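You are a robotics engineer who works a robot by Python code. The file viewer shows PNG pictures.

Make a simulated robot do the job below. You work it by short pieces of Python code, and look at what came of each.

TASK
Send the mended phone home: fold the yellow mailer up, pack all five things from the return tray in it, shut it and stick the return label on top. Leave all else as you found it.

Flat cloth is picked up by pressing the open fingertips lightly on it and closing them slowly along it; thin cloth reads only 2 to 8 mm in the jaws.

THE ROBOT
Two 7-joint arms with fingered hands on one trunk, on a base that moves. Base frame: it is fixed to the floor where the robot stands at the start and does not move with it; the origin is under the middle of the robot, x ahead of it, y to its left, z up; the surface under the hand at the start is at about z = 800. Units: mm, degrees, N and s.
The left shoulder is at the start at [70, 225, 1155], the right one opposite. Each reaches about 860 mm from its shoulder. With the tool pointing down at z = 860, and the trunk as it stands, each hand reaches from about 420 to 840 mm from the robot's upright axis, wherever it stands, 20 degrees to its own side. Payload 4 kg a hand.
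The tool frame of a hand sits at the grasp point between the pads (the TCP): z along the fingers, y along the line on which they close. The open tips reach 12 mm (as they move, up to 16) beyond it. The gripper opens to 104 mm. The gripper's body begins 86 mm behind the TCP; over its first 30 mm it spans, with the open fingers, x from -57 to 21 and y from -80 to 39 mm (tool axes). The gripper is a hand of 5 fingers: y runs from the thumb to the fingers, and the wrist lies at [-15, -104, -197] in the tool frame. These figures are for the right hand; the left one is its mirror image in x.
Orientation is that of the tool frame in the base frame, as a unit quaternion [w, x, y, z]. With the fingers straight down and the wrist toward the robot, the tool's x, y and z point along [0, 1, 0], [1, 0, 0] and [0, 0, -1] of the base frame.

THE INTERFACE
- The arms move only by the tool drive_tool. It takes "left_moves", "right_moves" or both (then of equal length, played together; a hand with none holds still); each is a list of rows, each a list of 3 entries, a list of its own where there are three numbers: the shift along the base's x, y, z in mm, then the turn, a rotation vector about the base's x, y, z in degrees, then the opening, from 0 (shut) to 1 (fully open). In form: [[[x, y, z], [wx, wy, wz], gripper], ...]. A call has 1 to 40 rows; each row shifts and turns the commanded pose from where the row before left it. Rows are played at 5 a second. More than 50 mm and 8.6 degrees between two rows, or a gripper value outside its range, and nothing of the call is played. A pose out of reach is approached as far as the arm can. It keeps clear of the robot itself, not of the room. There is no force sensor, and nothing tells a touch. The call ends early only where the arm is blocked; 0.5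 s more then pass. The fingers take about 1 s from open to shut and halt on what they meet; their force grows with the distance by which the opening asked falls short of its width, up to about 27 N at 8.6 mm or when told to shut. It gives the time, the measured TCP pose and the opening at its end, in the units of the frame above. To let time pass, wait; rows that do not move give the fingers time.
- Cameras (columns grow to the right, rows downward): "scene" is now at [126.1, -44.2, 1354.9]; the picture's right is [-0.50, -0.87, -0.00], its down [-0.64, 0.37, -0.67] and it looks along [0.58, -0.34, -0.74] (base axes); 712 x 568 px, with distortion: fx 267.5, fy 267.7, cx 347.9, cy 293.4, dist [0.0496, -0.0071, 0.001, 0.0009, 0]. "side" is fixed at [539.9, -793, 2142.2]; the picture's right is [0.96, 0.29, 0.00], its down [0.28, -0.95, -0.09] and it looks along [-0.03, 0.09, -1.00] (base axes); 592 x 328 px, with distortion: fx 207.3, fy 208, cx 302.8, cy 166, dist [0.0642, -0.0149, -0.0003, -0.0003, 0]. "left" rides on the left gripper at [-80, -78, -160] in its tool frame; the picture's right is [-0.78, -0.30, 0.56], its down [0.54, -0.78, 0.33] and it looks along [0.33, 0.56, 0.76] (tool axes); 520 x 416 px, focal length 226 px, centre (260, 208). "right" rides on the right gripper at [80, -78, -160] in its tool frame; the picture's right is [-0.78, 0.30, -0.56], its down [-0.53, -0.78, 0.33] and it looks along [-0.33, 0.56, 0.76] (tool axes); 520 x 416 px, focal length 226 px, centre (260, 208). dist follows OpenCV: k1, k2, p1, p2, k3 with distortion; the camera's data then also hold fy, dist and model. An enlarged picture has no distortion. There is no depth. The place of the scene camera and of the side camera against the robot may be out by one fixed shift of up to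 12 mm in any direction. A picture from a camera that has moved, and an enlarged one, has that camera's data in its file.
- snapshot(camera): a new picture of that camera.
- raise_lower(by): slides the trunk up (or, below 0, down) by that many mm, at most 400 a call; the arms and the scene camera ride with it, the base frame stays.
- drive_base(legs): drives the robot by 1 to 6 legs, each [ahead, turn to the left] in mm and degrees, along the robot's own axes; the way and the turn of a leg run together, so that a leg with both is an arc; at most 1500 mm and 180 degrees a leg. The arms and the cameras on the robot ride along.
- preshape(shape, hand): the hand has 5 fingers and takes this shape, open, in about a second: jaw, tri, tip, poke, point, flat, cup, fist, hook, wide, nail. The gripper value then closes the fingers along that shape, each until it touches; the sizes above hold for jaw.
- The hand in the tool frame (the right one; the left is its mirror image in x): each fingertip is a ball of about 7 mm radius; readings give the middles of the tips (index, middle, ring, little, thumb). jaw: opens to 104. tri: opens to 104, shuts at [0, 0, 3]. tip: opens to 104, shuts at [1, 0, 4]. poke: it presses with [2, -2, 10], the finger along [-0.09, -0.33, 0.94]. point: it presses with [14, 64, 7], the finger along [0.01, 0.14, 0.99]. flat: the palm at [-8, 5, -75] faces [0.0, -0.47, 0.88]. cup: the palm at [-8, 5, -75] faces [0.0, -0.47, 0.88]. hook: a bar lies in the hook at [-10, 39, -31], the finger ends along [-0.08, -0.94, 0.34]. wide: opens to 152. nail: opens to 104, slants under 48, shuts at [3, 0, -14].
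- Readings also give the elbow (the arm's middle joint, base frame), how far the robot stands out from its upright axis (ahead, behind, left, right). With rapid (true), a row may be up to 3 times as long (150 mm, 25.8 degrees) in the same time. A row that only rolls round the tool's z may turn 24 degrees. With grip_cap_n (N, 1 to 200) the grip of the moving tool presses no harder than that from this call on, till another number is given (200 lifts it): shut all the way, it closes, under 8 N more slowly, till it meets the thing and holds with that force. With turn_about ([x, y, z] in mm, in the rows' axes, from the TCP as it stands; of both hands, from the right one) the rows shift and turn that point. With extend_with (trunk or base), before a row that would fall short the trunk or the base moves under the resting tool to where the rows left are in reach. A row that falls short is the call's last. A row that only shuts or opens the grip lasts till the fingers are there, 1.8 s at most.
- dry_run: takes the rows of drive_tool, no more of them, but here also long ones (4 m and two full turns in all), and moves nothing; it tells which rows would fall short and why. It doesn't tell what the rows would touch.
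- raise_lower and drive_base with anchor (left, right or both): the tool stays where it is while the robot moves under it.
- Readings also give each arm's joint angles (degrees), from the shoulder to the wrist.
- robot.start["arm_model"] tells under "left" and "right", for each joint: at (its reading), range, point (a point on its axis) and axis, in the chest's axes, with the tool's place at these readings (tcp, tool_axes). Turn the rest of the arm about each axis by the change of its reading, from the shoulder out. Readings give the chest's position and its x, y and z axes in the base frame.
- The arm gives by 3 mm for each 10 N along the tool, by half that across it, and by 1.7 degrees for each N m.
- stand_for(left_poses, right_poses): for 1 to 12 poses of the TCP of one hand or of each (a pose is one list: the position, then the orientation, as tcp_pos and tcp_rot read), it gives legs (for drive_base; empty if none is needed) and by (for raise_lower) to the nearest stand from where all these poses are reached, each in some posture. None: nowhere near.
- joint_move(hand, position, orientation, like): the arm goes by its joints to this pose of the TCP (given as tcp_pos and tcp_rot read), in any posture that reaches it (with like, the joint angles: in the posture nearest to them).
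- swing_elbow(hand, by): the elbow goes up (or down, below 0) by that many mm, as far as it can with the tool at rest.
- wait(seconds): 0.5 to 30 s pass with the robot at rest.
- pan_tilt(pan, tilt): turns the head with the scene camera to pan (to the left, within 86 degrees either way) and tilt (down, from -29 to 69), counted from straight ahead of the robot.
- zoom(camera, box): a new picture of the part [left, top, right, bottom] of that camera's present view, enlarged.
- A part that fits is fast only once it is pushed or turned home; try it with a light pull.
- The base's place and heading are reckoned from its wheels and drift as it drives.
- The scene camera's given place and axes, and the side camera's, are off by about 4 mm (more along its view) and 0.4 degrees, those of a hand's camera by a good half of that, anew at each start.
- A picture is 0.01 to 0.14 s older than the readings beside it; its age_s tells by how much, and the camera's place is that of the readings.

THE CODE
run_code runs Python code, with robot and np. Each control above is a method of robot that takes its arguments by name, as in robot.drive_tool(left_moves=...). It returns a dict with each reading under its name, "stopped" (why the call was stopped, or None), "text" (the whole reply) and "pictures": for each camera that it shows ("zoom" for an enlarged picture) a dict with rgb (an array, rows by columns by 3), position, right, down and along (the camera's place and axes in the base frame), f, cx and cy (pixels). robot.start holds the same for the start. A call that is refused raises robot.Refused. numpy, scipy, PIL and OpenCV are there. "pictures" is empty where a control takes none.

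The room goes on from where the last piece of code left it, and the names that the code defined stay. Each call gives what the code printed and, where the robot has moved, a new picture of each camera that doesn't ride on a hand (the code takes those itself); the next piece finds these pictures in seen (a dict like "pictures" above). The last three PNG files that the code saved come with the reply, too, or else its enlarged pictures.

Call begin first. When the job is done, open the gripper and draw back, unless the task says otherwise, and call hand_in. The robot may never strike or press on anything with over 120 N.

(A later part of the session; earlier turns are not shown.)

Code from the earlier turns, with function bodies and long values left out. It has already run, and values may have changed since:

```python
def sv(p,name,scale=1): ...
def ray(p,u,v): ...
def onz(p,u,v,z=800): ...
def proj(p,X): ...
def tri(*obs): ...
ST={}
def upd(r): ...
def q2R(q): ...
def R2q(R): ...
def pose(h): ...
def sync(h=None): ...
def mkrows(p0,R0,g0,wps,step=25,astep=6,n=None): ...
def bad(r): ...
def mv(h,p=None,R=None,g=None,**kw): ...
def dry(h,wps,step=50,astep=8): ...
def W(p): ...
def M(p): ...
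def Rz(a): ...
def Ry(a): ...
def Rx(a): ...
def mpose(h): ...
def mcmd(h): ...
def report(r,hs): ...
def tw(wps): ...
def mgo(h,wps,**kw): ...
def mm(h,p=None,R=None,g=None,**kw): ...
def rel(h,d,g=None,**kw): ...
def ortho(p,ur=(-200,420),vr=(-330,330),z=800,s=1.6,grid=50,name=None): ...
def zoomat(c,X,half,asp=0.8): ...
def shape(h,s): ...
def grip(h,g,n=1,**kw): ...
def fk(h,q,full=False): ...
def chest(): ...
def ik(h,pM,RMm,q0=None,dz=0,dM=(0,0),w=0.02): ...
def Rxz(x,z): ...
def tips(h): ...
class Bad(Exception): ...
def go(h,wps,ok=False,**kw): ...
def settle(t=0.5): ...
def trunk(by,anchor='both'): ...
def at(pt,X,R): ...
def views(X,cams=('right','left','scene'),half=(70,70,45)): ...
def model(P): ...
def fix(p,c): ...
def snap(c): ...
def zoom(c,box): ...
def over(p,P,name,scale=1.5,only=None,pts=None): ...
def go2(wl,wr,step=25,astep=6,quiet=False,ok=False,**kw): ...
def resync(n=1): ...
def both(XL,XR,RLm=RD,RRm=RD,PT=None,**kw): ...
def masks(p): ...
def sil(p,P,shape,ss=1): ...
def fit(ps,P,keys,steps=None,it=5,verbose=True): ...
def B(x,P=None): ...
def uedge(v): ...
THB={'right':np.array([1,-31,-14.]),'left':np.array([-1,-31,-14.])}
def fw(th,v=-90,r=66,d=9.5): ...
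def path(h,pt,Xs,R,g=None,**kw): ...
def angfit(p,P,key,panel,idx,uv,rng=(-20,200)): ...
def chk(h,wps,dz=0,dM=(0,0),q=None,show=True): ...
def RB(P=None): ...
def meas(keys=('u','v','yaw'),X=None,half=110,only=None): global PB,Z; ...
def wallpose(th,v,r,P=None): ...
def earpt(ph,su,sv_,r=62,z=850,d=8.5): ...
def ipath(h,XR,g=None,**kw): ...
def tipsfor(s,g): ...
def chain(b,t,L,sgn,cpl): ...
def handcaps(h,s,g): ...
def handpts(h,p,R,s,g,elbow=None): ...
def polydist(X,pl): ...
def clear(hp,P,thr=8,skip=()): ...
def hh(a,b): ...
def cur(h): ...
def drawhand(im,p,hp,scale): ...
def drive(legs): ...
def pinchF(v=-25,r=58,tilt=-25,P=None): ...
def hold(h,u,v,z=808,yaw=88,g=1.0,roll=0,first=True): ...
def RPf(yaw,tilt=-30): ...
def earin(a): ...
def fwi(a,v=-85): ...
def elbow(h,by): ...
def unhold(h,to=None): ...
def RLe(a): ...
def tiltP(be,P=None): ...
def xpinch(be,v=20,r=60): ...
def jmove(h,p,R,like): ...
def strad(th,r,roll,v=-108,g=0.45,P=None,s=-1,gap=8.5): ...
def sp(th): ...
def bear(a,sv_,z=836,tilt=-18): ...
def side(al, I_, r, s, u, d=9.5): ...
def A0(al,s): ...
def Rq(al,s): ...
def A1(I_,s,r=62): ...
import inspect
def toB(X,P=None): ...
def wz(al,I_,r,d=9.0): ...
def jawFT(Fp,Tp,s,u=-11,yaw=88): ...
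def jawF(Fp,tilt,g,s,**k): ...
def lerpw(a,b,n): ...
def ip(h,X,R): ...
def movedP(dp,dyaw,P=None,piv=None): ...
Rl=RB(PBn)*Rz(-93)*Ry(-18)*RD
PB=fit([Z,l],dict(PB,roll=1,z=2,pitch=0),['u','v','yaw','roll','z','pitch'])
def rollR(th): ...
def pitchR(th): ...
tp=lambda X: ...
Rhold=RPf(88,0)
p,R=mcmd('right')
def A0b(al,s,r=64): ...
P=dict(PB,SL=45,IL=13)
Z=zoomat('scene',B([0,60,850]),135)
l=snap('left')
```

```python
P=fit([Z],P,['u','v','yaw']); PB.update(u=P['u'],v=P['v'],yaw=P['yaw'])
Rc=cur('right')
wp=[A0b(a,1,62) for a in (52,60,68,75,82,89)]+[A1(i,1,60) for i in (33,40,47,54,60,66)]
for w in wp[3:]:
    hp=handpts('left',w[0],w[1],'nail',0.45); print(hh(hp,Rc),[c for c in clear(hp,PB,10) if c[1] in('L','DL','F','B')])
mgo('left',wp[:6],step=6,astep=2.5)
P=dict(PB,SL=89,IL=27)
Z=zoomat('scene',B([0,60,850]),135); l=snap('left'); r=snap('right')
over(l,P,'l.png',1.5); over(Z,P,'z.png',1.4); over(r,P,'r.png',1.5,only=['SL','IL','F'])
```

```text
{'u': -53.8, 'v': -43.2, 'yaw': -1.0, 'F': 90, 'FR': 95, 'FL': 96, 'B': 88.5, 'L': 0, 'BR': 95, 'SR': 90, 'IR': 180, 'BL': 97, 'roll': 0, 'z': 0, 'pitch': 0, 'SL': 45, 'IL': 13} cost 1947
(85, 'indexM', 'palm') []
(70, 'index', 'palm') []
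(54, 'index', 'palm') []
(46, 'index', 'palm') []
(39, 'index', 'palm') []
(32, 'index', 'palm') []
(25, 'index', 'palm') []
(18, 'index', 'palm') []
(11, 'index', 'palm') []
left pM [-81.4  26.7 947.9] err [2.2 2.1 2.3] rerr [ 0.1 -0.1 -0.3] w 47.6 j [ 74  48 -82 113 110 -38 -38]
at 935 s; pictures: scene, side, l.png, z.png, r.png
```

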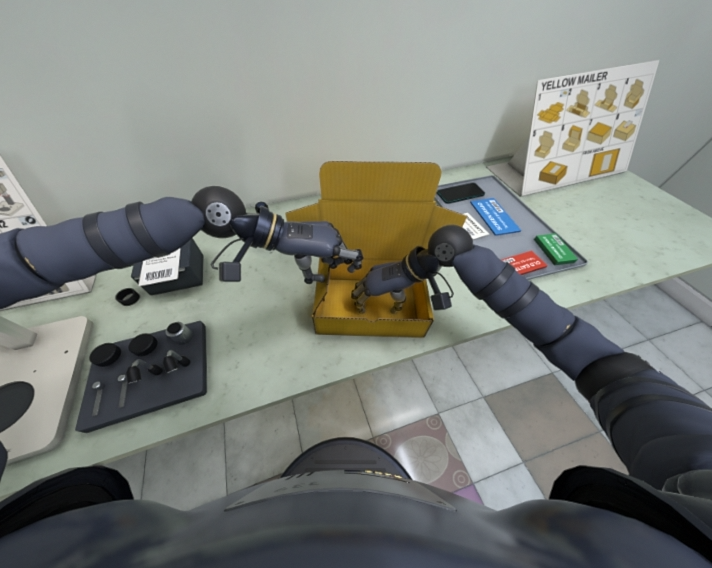

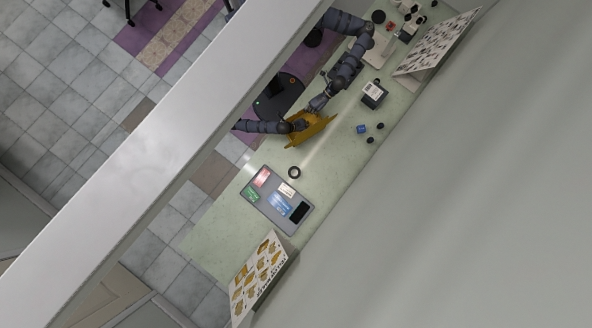

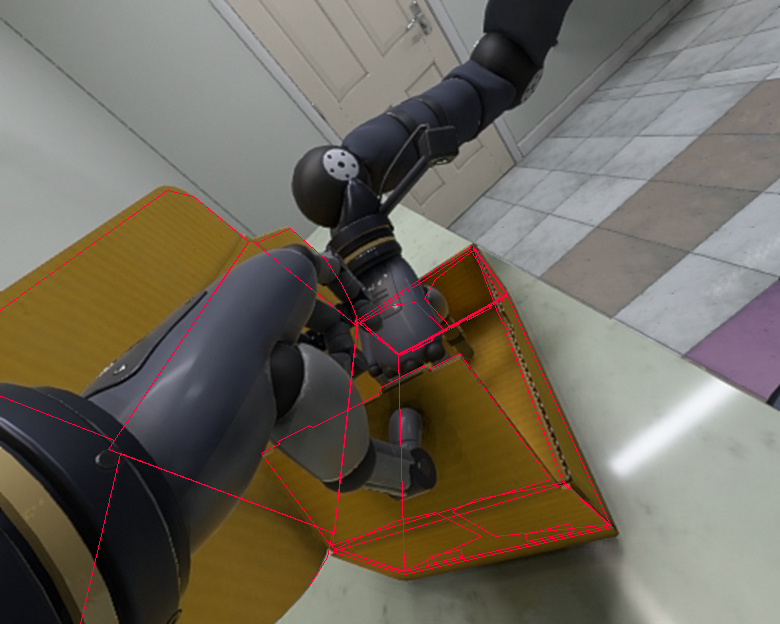

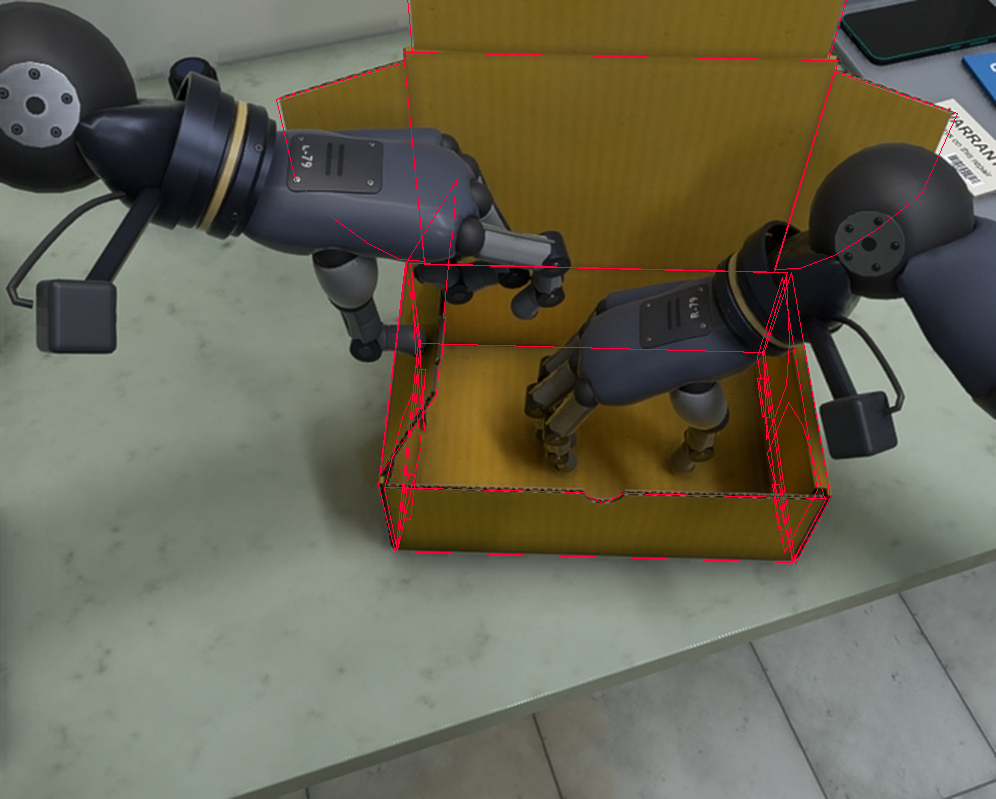

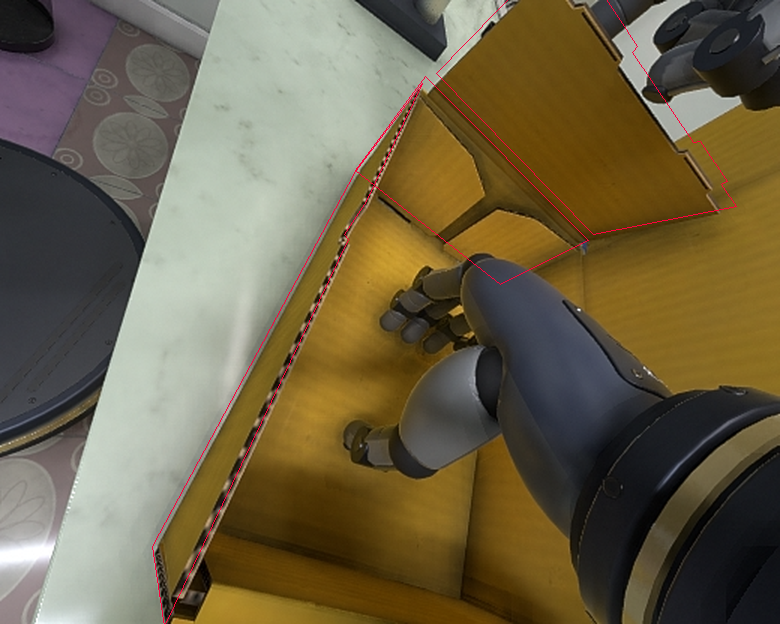

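```python
mgo('left',wp[6:10],step=5,astep=2.5)
upd(robot.wait(seconds=22))
# back off along the arc
mgo('left',[A1(40,1,60),A0b(89,1,60),A0b(78,1,60),A0b(66,1,60)],step=8,astep=3)
p,R=mcmd('left')
mgo('left',[(p+RB().apply([0,20,25]),R,0.45),(p+RB().apply([0,40,70]),R,0.45)],step=10)
shape('left','jaw')
Z=zoomat('scene',B([0,60,850]),135); r=snap('right')
P=fit([Z,r],dict(PB,SL=68,IL=30),['u','v','yaw','SL','IL'])
over(Z,P,'z.png',1.4); over(r,P,'r.png',1.5,only=['SL','IL','F'])
```

```text
left pM [-84.8  -2.1 928.4] err [-0.7  0.7  1.2] rerr [ 0.2  0.1 -0.2] w 46.7 j [ 74  43 -85 112 104 -36 -32]
left pM [-82.8  92.5 942.9] err [-0.4  1.8  1.4] rerr [ 0.5 -0.2 -0.1] w 47.8 j [ 62  58 -71 112 125 -42 -59]
left pM [ -81.3  132.5 1012.5] err [0.4 1.7 1. ] rerr [ 0.5 -0.2 -0.2] w 47.8 j [ 68  64 -66 113 132 -51 -56]
{'u': -51.8, 'v': -44.8, 'yaw': 0.5, 'F': 90, 'FR': 95, 'FL': 96, 'B': 88.5, 'L': 0, 'BR': 95, 'SR': 90, 'IR': 180, 'BL': 97, 'roll': 0, 'z': 0, 'pitch': 0, 'SL': 68, 'IL': 30} cost 5278
at 965 s; pictures: scene, side, z.png, r.png
```

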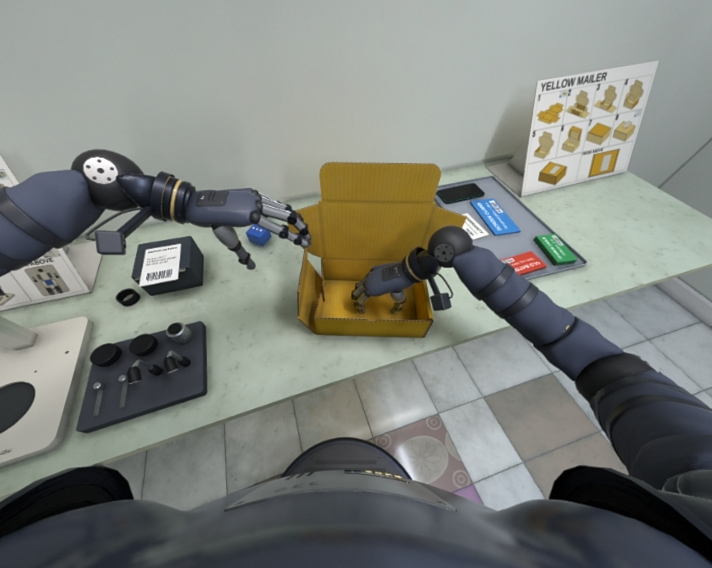

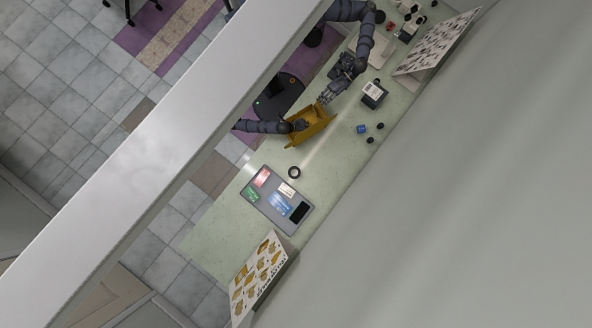

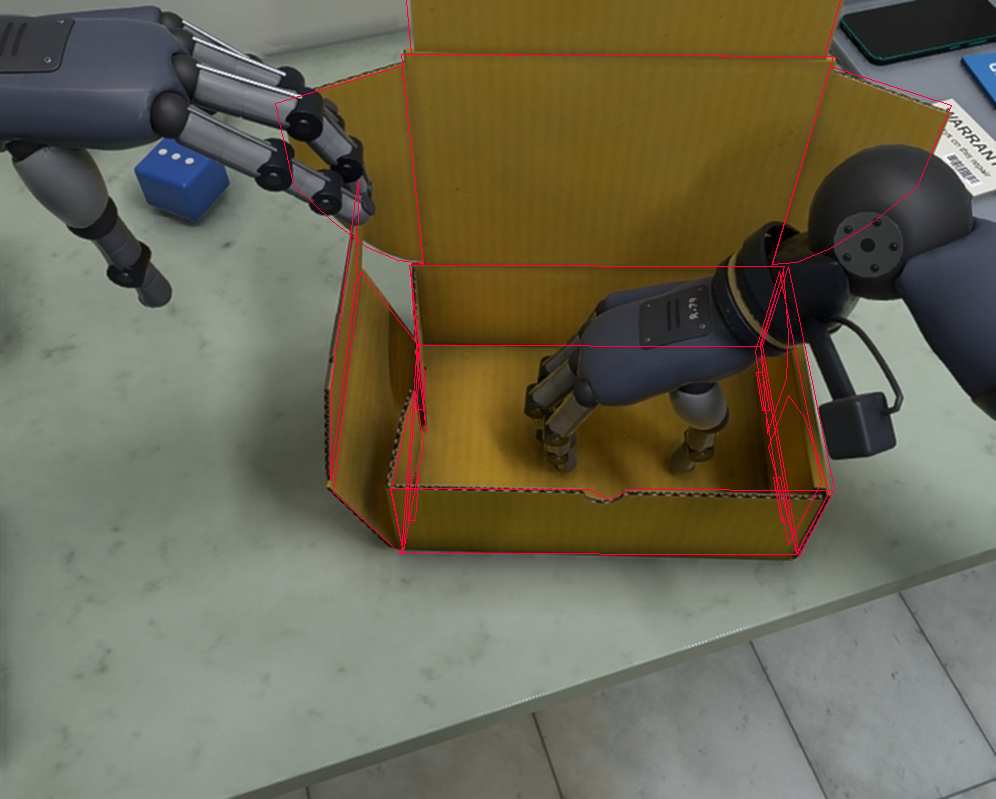

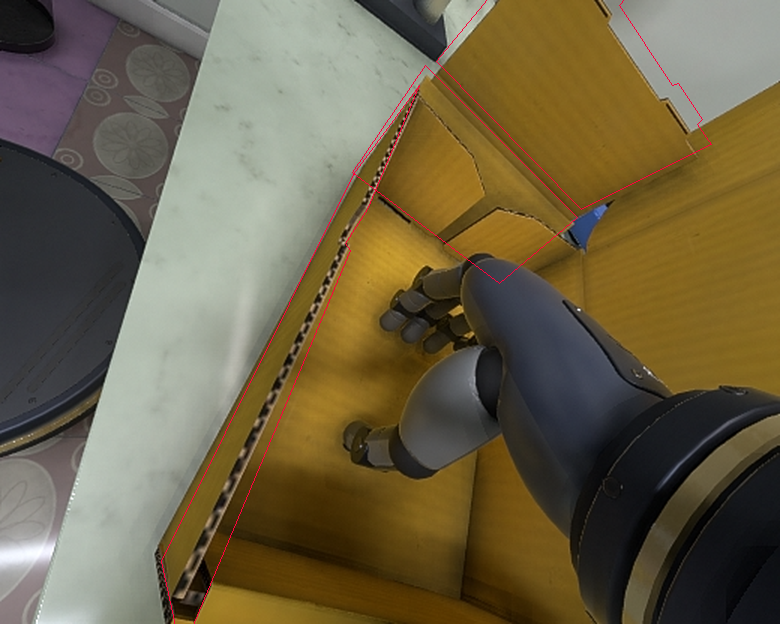

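```python
sync('left')
w0=jawF(wz(68,25,58)+[25,0],-22,0.9,1)
wp=[jawF(wz(al,I_,58),t,0.9,1) for al,I_,t in [(68,25,-22),(80,35,-20),(90,40,-18),(90,60,-15),(90,75,-15),(90,90,-15)]]
a=wp[-1]; b=jawFT(wz(90,90,58),(15,868),1)
wq=[jawFT(wz(90,I_,58),(w_,z),1) for I_,z,w_ in [(97,866,14),(105,864,13),(112,861,12),(120,858,11),(128,853,11)]]
e=chk('left',[w0,wp[2],wp[-1],b,wq[-1]]); Rc=cur('right')
print([hh(handpts('left',w[0],w[1],'jaw',w[2]),Rc) for w in [wp[-1],b]+wq])
assert e<1
mgo('left',[(w0[0]+[0,0,80],w0[1],0.9),w0],step=25,astep=6)
mgo('left',wp,step=6,astep=3)
mgo('left',lerpw(a,b,6),step=6,astep=3)
mgo('left',wq,step=4,astep=2)
print(toB(tips('left')).round(0))
P=dict(PB,SL=90,IL=128)
r=snap('right'); over(r,P,'r.png',1.5,only=['SL','IL','F','base'])
l=snap('left'); over(l,P,'l.png',1.5,only=['SL','IL','F','base'])
z=zoomat('scene',B([0,30,860]),110); over(z,P,'z.png',1.2,only=['SL','IL','F','base'])
```

```text
left [-61. 190. 922.] [ 61  63 -69 101 131 -58 -72] 0.0 elbow [-313.  522. 1084.] wrist [ -48.  360. 1066.]
left [-62.  96. 923.] [ 68  52 -75 106 117 -50 -53] 0.0 elbow [-259.  486. 1080.] wrist [ -50.  257. 1078.]
left [-63.  67. 883.] [ 67  47 -80 104 110 -46 -49] 0.0 elbow [-240.  465. 1067.] wrist [ -50.  219. 1047.]
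left [-63.  54. 884.] [ 65  46 -79 104 112 -44 -52] 0.0 elbow [-240.  461. 1058.] wrist [ -51.  216. 1037.]
left [-63.  54. 857.] [ 73  39 -87 103  96 -51 -33] 0.0 elbow [-205.  432. 1081.] wrist [ -50.  164. 1051.]
[(23, 'middle', 'middleP'), (23, 'middle', 'middleP'), (17, 'middleM', 'middleP'), (11, 'middleM', 'middleP'), (8, 'middleM', 'middleP'), (4, 'middleM', 'middleP'), (2, 'middleM', 'middleP')]
left pM [-60.8 188.9 922.7] err [-0.1 -0.6  0.8] rerr [-0.2  0.2  0. ] w 95.5 j [ 61  63 -69 101 132 -58 -72]
left pM [-63.9  67.8 882.5] err [-1.1  0.6 -0.6] rerr [-0.4 -0.2  0.1] w 93.9 j [ 67  47 -80 105 110 -46 -49]
left pM [-64.1  55.4 881.9] err [-1.1  1.9 -2.1] rerr [-0.1  0.2  0.2] w 47.6 j [ 65  46 -79 104 112 -44 -52]
left pM [-63.5  54.2 857.4] err [-0.4  0.7  0.4] rerr [-0.5  0.3 -0.2] w 50.5 j [ 75  40 -89 104  97 -50 -34]
[[-16.  64. 854.]
 [  0.  62. 854.]
 [ 17.  65. 858.]
 [ 33.  64. 870.]
 [-12. 128. 853.]]
at 979 s; pictures: scene, side, r.png, l.png, z.png
```

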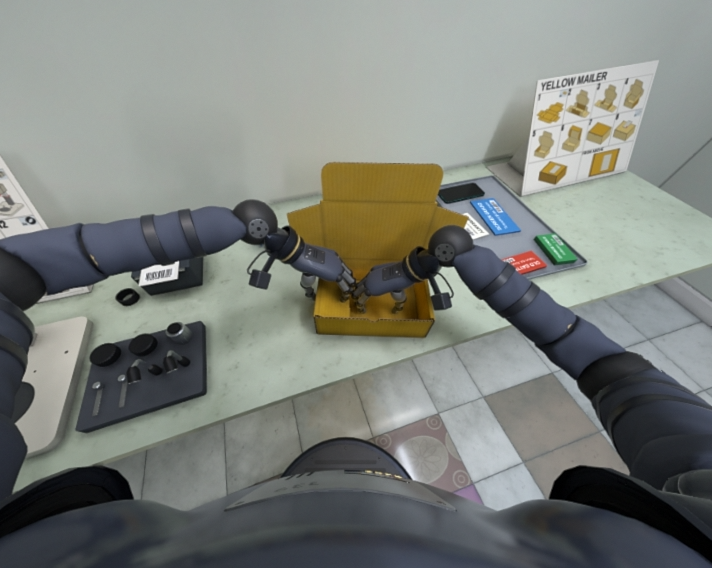

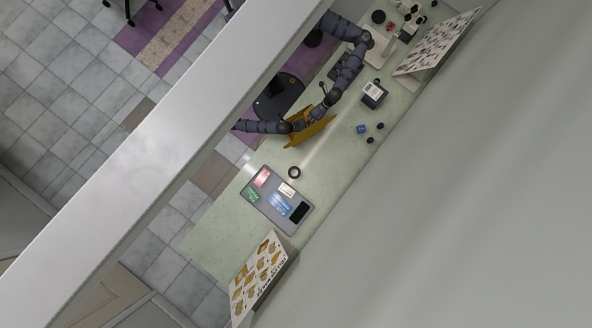

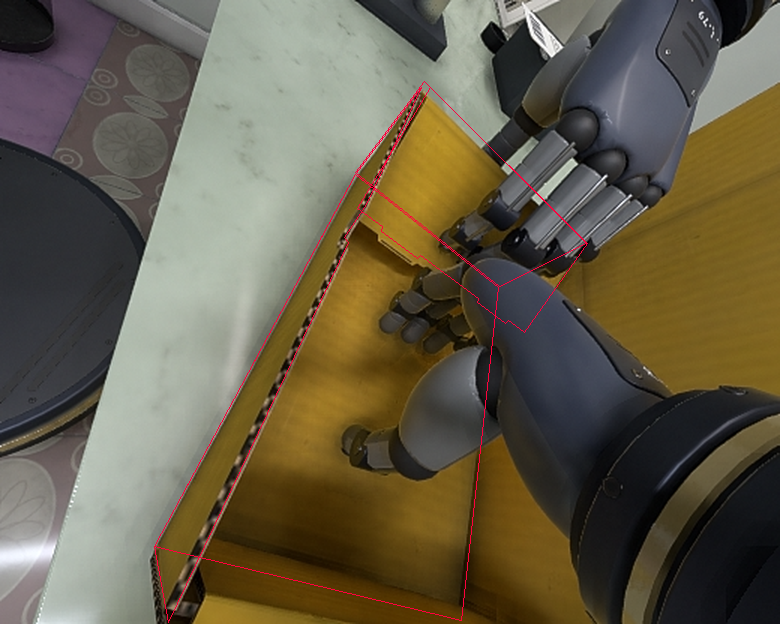

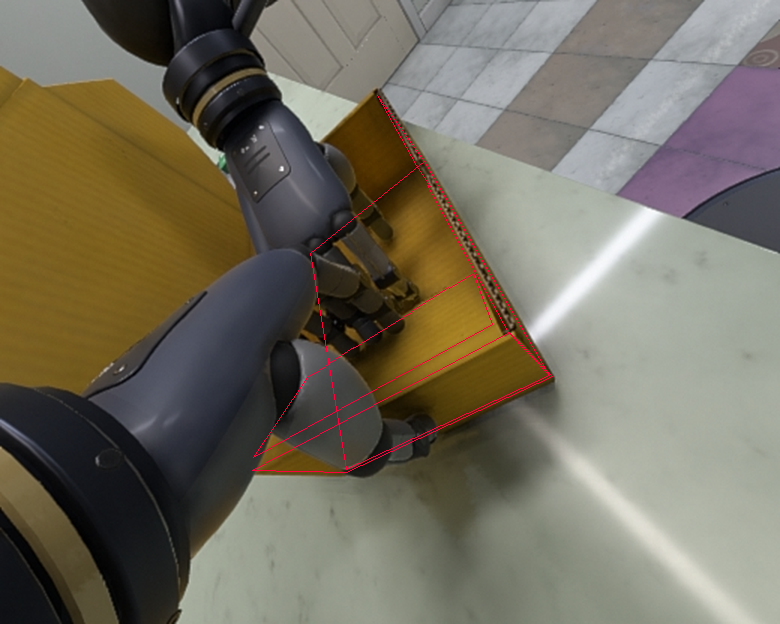

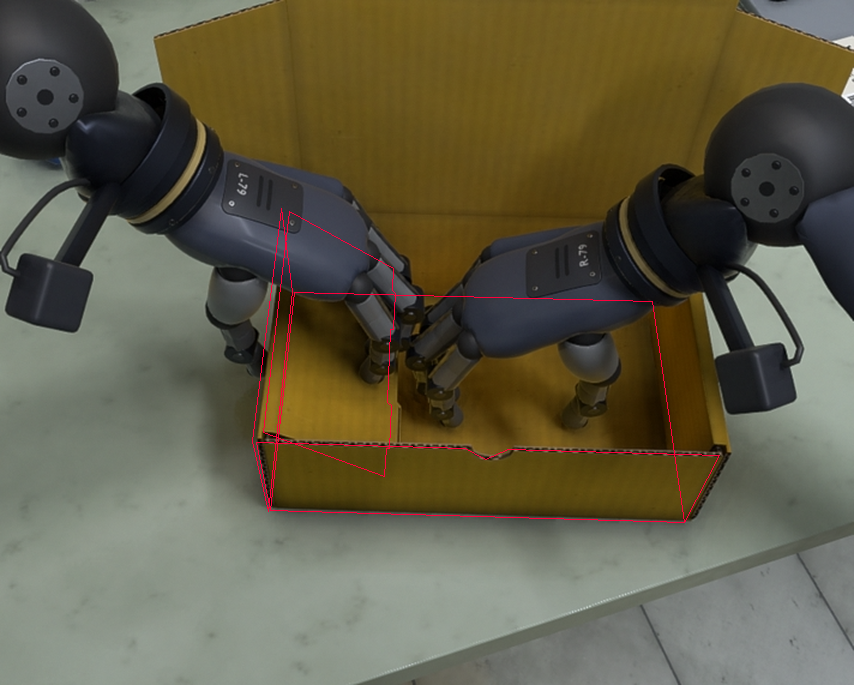

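```python
p,R=mpose('right'); sync('right')
mgo('right',[(p+RB().apply([0,-4,8]),R,0.6),(p+RB().apply([0,-22,10]),R,0.55)],step=6)
d=RB().apply([0,-3.5,0]); PB['u']+=d[0];PB['v']+=d[1]
upd(robot.wait(seconds=0.4)); sync('right')
mm('right',B([-15,-45,810]),Rhold,step=6)
wp=[jawFT(wz(90,I_,r_),(11,z),1) for I_,z,r_ in [(131,852,58),(135,850,58),(142,847,57),(150,843,56),(157,840,55),(163,838,54)]]
mgo('left',wp,step=3,astep=2,grip_cap_n=200)
print(toB(tips('left')).round(0))
Xl=B([-11,116.3,833]); Rl=RPf(-88,6)
mgo('left',[(B([-11,112,834]),Rl,0.12),(Xl,Rl,0.0)],step=1.5)
upd(robot.wait(seconds=1.5)); print(ST['left_width'],toB(tips('left')).round(0))
P=dict(PB,SL=90,IL=180)
r=zoomat('right',B([0,110,820]),80); over(r,None,'r.png',1.5)
z=zoomat('scene',B([0,30,860]),110); over(z,P,'z.png',1.2,only=['SL','IL','F','base'])
```

```text
right pM [-70.1 -89.2 817.6] err [ 0.1 -4.  -7.1] rerr [-0.3  0.3  0.3] w 57.2 j [ 37  38 -45 106  76 -75 -39]
Traceback (most recent call last):
  File "code122", line 4, in <module>
    upd(robot.wait(seconds=0.4)); sync('right')
        ~~~~~~~~~~^^^^^^^^^^^^^
Refused: 0.4 is not a number from 0.5 to 30
at 981 s; pictures: scene, side
```

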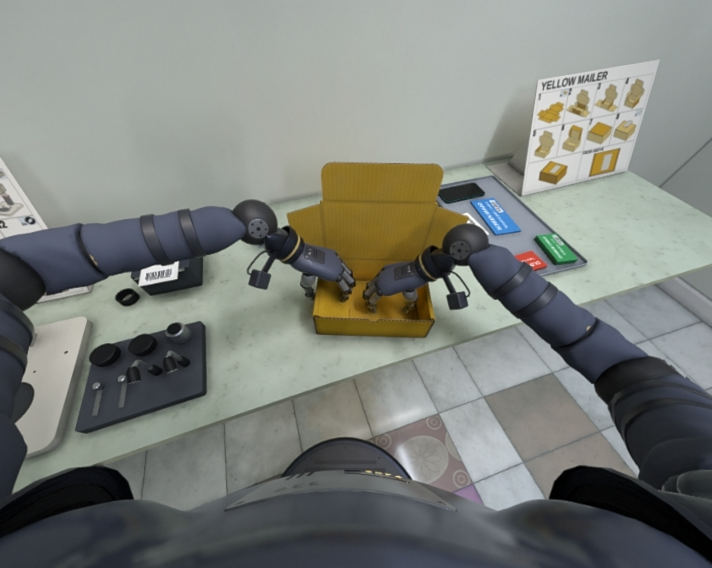

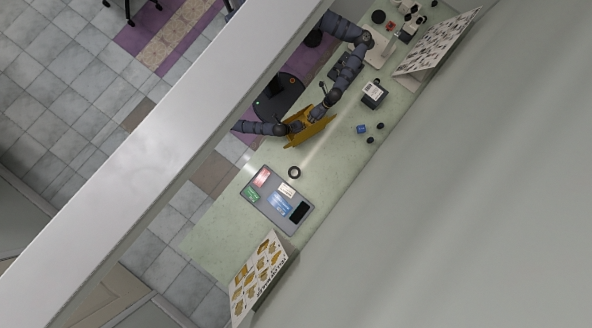

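```python
upd(robot.wait(seconds=0.5)); sync('right')
mm('right',B([-15,-43,810]),Rhold,step=6)
wp=[jawFT(wz(90,I_,r_),(11,z),1) for I_,z,r_ in [(131,852,58),(135,850,58),(142,847,57),(150,843,56),(157,840,55),(163,838,54)]]
mgo('left',wp,step=3,astep=2,grip_cap_n=200)
print(toB(tips('left')).round(0))
Xl=B([-11,116.3,833]); Rl=RPf(-88,6)
mgo('left',[(B([-11,112,834]),Rl,0.12),(Xl,Rl,0.0)],step=1.5)
upd(robot.wait(seconds=1.5)); print(ST['left_width'],toB(tips('left')).round(0))
P=dict(PB,SL=90,IL=180)
r=zoomat('right',B([0,110,820]),80); over(r,None,'r.png',1.5)
z=zoomat('scene',B([0,30,860]),110); over(z,P,'z.png',1.2,only=['SL','IL','F','base'])
```

```text
right pM [-68.7 -86.9 813.6] err [0.9 2.6 3.6] rerr [ 0.  -0.1 -0. ] w 57.3 j [ 37  38 -45 106  76 -75 -39]
left pM [-64.7  63.9 839.3] err [-1.9  1.2  0.9] rerr [-0.4  0.1 -0.2] w 27.8 j [ 79  36 -94 103  93 -54 -28]
[[-18.  93. 834.]
 [ -1.  93. 834.]
 [ 14.  92. 837.]
 [ 31.  92. 849.]
 [-13. 128. 839.]]
left pM [-65.2  66.3 839.5] err [-2.4 -3.4  6.5] rerr [-0.6 -0.2 -0.2] w 22.0 j [ 78  38 -94 103  93 -53 -30]
21.5 [[-18. 100. 833.]
 [ -3.  97. 833.]
 [ 15.  98. 837.]
 [ 31.  99. 847.]
 [-13. 130. 837.]]
at 989 s; pictures: scene, side, r.png, z.png
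```

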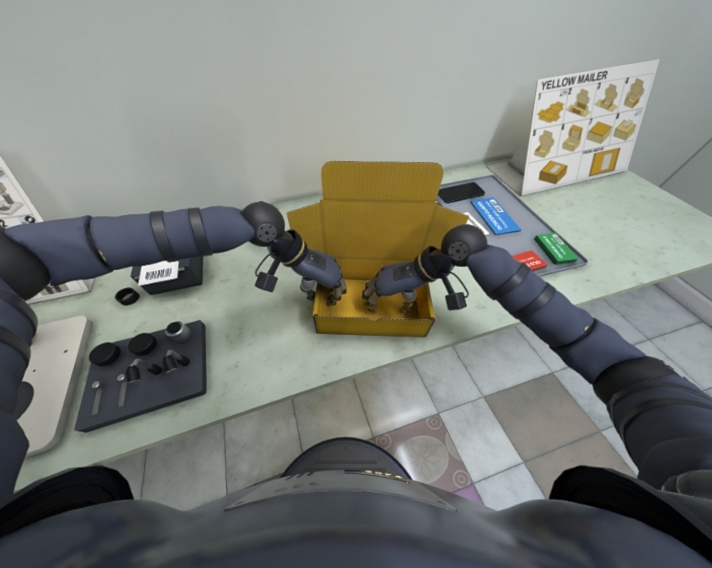

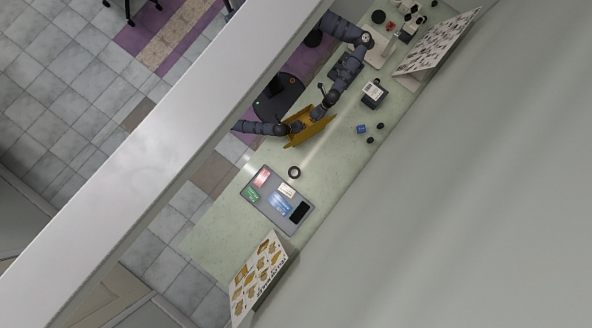

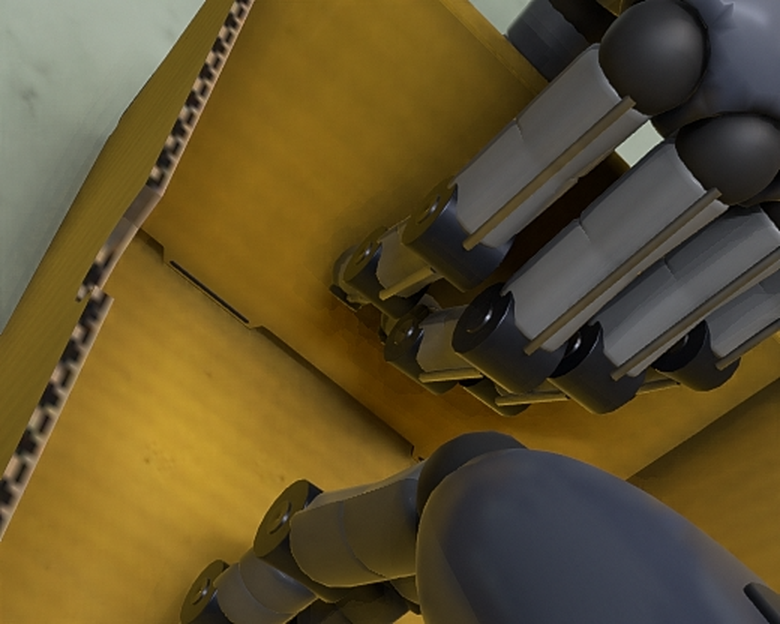

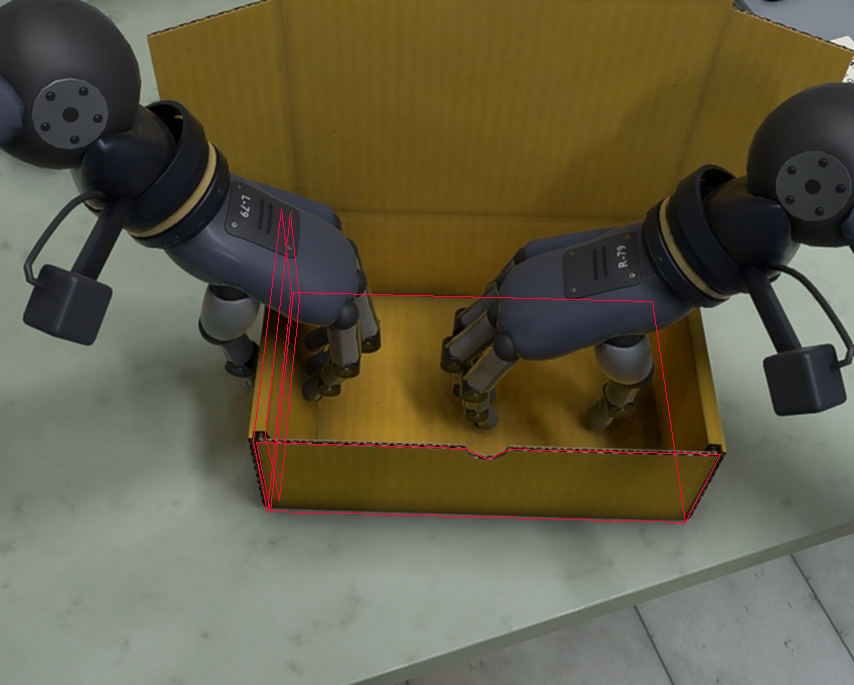

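```python
p,R=mcmd('left')
mm('left',p+[-1,-1,7],R,0.0,step=2.5)
grip('left',0.0,n=3,grip_cap_n=200)
upd(robot.wait(seconds=1.5)); print(ST['left_width'],mpose('left')[0]-mcmd('left')[0],toB(tips('left')).round(0))
r=zoomat('right',B([0,110,820]),80); over(r,None,'r.png',1.5)
```

```text
left pM [-65.7  69.4 837.6] err [-2.   0.7 -2.4] rerr [-0.2  0.4  0.1] w 14.7 j [ 78  38 -94 103  93 -53 -29]
8.4 [-0.76 -0.27 -0.8 ] [[-21. 106. 835.]
 [ -3. 105. 836.]
 [ 15. 105. 839.]
 [ 31. 107. 850.]
 [-13. 126. 839.]]
at 994 s; pictures: scene, side, r.png
```

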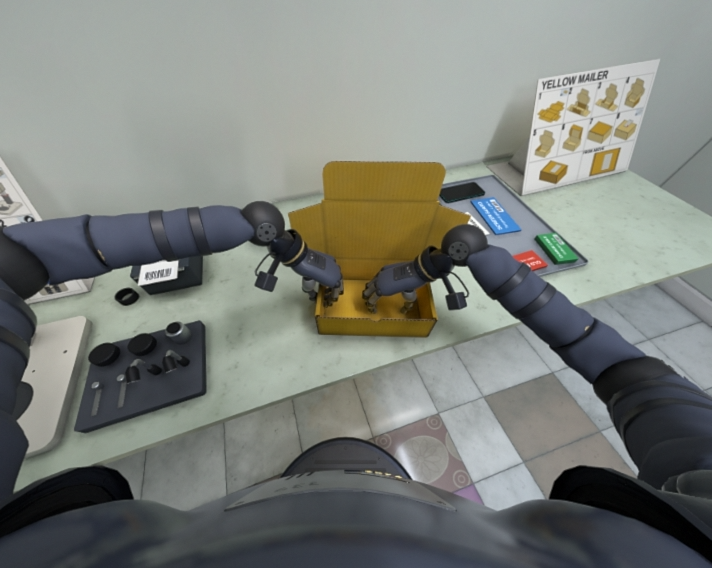

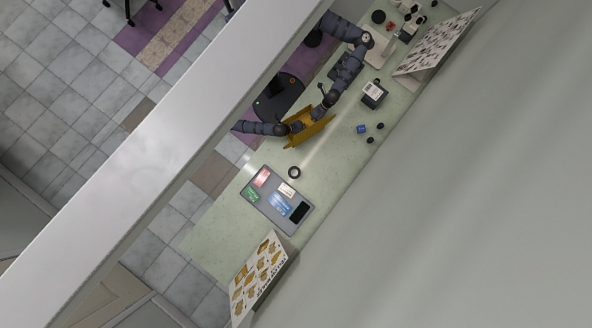

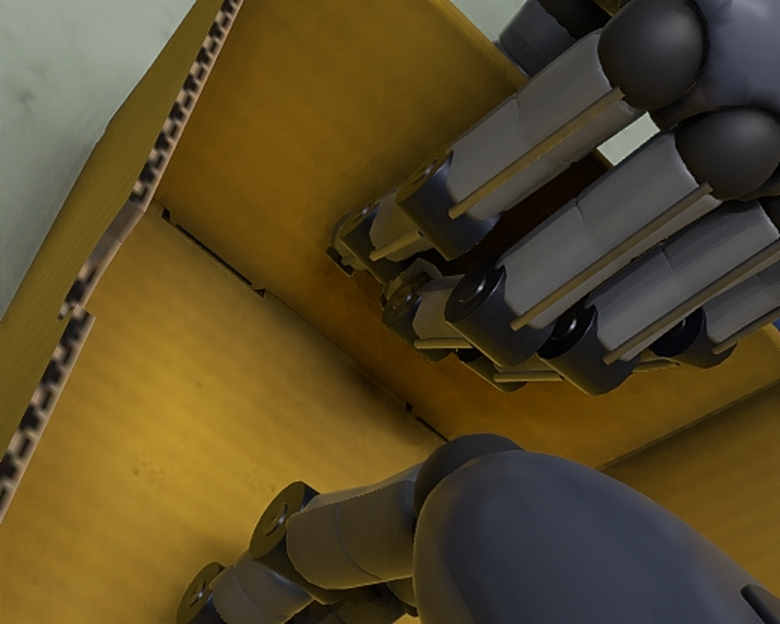

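```python
upd(robot.wait(seconds=10))
p,R=mcmd('left')
grip('left',0.2,n=2);grip('left',0.4,n=2)
mgo('left',[(p+[0,0,110],R,0.4),(p+[-60,170,170],R,0.4)],step=20)
p,R=mcmd('right')
mgo('right',[(p+[0,0,130],R,0.55)],step=20)
r=zoomat('right',B([0,110,820]),90); over(r,None,'r.png',1.5)
mgo('right',[(p+[-120,-150,190],R,0.55)],step=20)
resync()
PB.update(SL=90,IL=180,FL=90,FR=90,BL=90,BR=90)
meas(keys=('u','v','yaw','B'))
z=zoom('scene',[410,160,610,300]); sv(z,'z.png',1.5)
```

```text
left pM [-126.   239.8 1008.2] err [-2.3  1.1 -1.8] rerr [-0.3  0.2  0.1] w 41.7 j [ 91  70 -80 118 116 -76 -41]
right pM [-69.6 -86.1 942.8] err [-0.1  3.4  2.8] rerr [-0.1 -0.  -0. ] w 56.4 j [ 50  38 -40 112  84 -87 -28]
right pM [-188.6 -237.6 1002.1] err [1.  1.9 2.1] rerr [-0.  -0.3 -0. ] w 56.4 j [ 24  78  -9 131 115 -80 -39]
left offset [-2.7 -0.9 -2.3]
right offset [0.6 1.7 2.2]
{'u': np.float64(-52.8), 'v': np.float64(-49.0), 'yaw': -0.6, 'F': 90, 'FR': 90, 'FL': 90, 'B': 88.5, 'L': 0, 'BR': 90, 'SR': 90, 'IR': 180, 'BL': 90, 'roll': 0, 'z': 0, 'pitch': 0, 'SL': 90, 'IL': 180} cost 761
at 1015 s; pictures: scene, side, r.png, a.png, z.png
```

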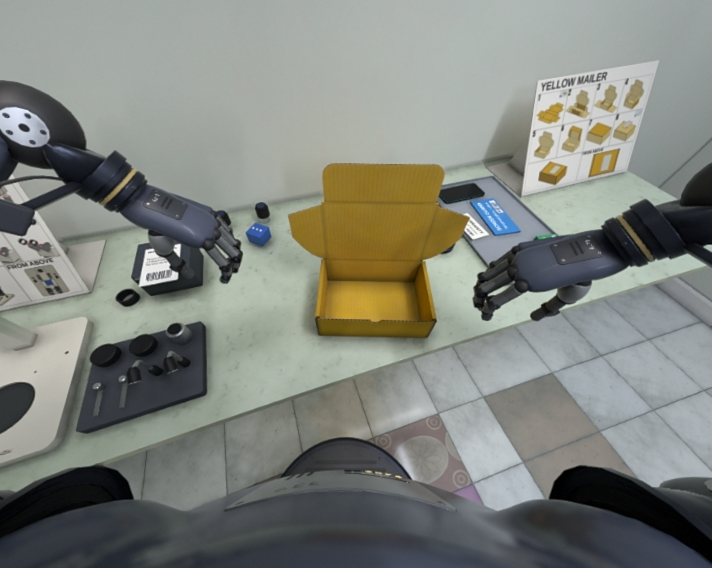

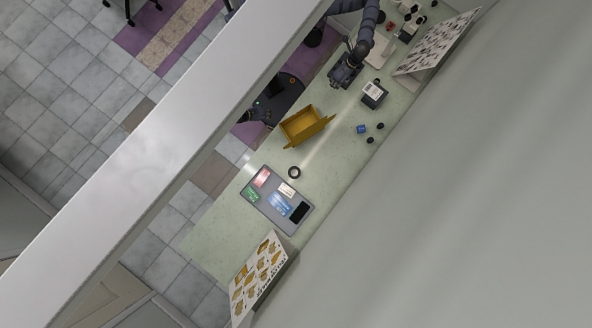

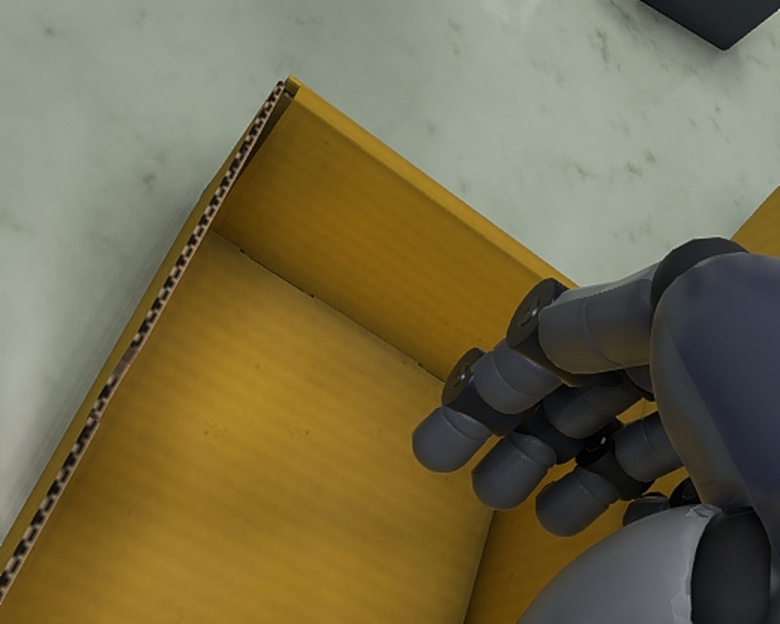

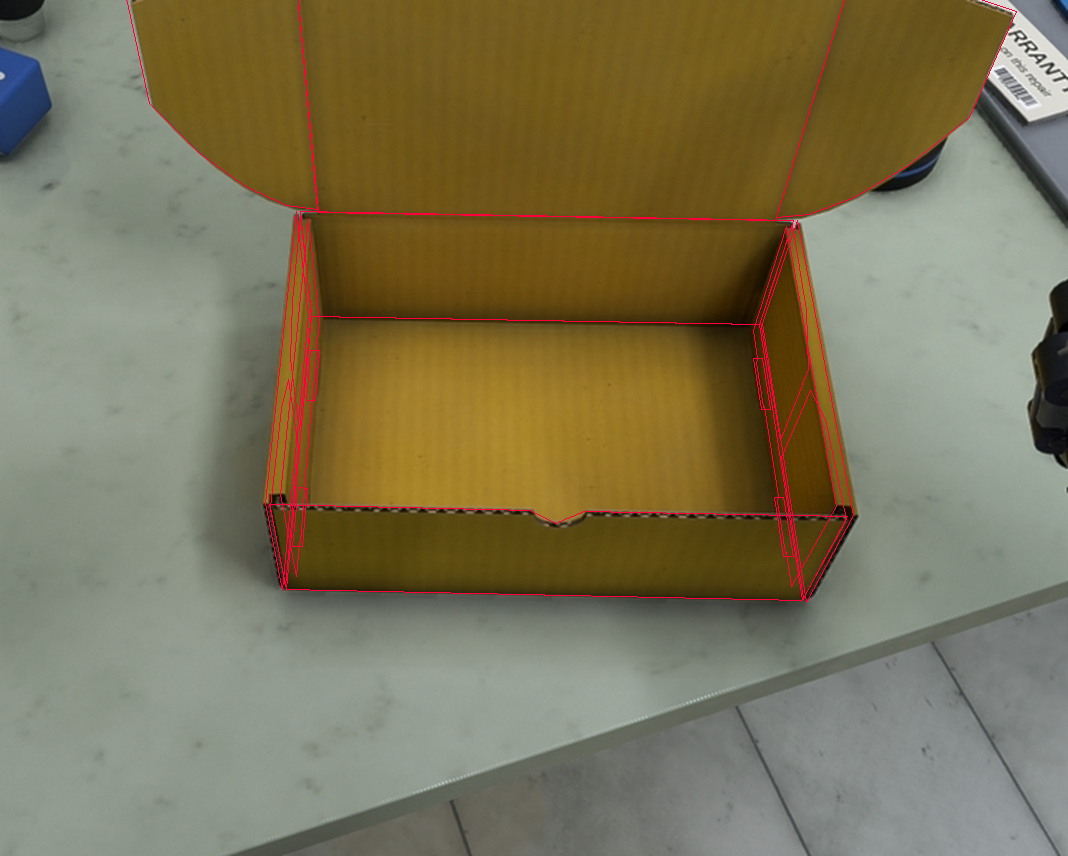

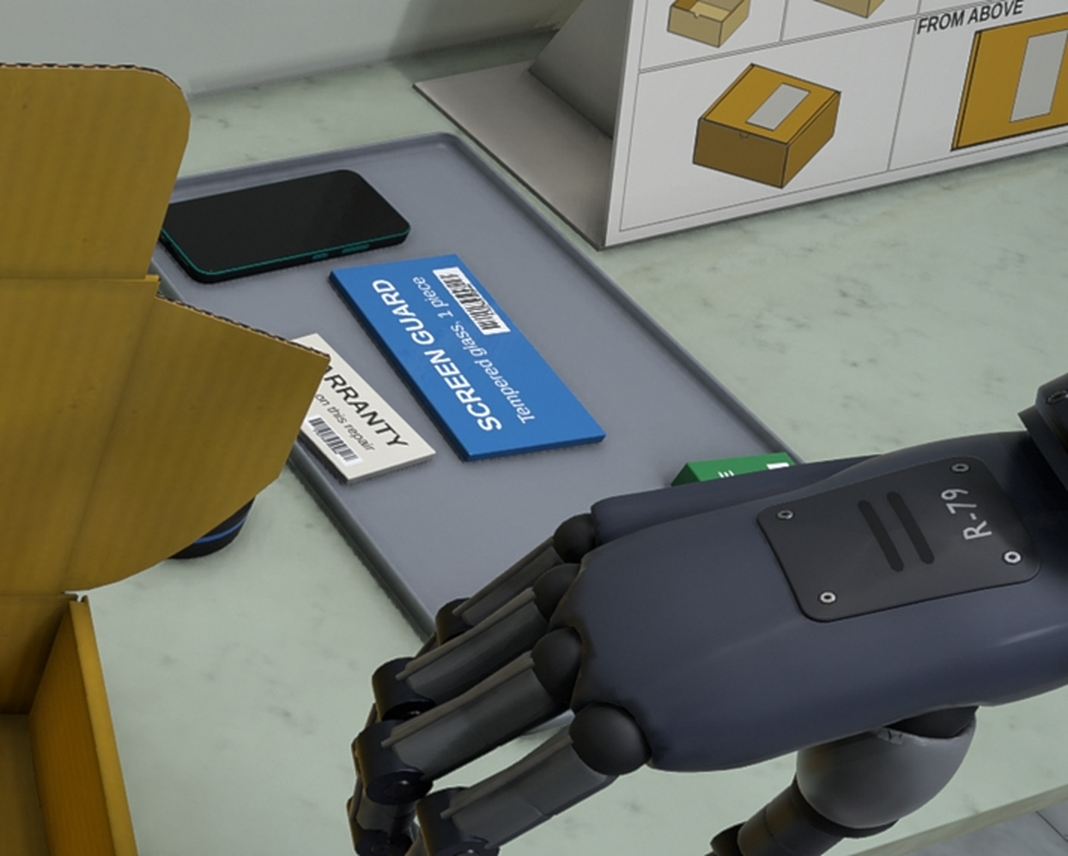

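```python
for k in ['robot x, y, heading','stands out','trunk travel left (down, up)','chest position','head pan, tilt']: print(k,ST[k])
x,y,hd=ST['robot x, y, heading']; print(M([x,y,0]))
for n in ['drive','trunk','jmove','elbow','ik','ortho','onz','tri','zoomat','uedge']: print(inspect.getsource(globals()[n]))
mm('right',[-260,-300,1040],step=25)
p=zoom('scene',[400,140,640,320]); ortho(p,(-120,560),(-760,-160),803,1.4,name='o.png'); sv(p,'z.png',1.5)
```

```text
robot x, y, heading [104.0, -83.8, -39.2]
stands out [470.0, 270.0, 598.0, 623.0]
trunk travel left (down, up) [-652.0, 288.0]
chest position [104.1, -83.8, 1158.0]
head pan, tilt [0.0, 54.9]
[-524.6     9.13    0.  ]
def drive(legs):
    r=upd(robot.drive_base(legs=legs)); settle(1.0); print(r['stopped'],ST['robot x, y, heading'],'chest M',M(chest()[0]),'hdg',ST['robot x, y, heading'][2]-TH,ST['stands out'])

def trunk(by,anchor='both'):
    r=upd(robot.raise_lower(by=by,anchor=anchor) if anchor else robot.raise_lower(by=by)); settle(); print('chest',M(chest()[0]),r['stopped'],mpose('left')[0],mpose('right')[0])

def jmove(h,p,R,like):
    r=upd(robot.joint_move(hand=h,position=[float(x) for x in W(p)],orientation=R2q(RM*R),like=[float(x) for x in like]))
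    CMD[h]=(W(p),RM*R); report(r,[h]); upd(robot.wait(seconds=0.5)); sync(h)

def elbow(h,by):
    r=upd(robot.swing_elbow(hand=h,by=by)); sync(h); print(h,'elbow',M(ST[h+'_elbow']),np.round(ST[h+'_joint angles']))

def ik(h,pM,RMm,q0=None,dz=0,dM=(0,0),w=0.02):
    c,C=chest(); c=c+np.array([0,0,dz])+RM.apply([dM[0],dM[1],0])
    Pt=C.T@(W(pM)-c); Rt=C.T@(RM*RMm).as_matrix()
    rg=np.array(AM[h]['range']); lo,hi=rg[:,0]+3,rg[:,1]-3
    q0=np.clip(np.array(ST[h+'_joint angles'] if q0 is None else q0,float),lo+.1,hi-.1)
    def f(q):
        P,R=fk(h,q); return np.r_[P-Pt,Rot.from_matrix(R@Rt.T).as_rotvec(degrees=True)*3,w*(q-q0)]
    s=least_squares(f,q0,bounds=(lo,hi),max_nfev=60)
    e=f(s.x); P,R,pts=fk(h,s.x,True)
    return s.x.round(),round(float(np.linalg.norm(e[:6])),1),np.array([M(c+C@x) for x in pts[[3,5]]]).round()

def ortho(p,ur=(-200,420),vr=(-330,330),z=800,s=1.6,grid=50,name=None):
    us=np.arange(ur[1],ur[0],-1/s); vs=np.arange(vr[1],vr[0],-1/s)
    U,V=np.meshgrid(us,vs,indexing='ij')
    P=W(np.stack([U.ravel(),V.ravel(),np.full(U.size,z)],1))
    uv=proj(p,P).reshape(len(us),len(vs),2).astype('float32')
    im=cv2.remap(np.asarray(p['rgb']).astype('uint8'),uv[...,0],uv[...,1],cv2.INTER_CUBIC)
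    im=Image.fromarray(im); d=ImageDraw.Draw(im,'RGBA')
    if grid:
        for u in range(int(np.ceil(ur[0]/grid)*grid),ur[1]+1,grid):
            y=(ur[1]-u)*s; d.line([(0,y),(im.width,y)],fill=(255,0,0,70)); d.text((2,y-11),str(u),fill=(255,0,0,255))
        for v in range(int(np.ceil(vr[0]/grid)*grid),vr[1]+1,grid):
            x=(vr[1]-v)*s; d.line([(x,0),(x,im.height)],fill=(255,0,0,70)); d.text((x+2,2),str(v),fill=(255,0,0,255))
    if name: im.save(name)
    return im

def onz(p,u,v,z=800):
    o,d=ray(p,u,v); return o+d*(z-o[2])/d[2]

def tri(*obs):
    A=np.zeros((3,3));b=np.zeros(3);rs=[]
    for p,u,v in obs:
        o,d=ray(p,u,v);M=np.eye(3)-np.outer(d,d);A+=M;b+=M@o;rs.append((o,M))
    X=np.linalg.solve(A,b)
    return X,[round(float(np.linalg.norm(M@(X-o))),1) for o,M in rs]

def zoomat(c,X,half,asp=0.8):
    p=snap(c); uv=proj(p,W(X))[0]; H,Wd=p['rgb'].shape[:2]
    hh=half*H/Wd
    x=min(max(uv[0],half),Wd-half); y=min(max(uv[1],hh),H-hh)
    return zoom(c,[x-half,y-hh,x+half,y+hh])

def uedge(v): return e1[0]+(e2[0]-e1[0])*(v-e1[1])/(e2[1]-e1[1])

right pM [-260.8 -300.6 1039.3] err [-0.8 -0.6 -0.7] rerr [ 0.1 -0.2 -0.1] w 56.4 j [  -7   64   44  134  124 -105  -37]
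at 1017 s; pictures: scene, side, o.png, z.png
```

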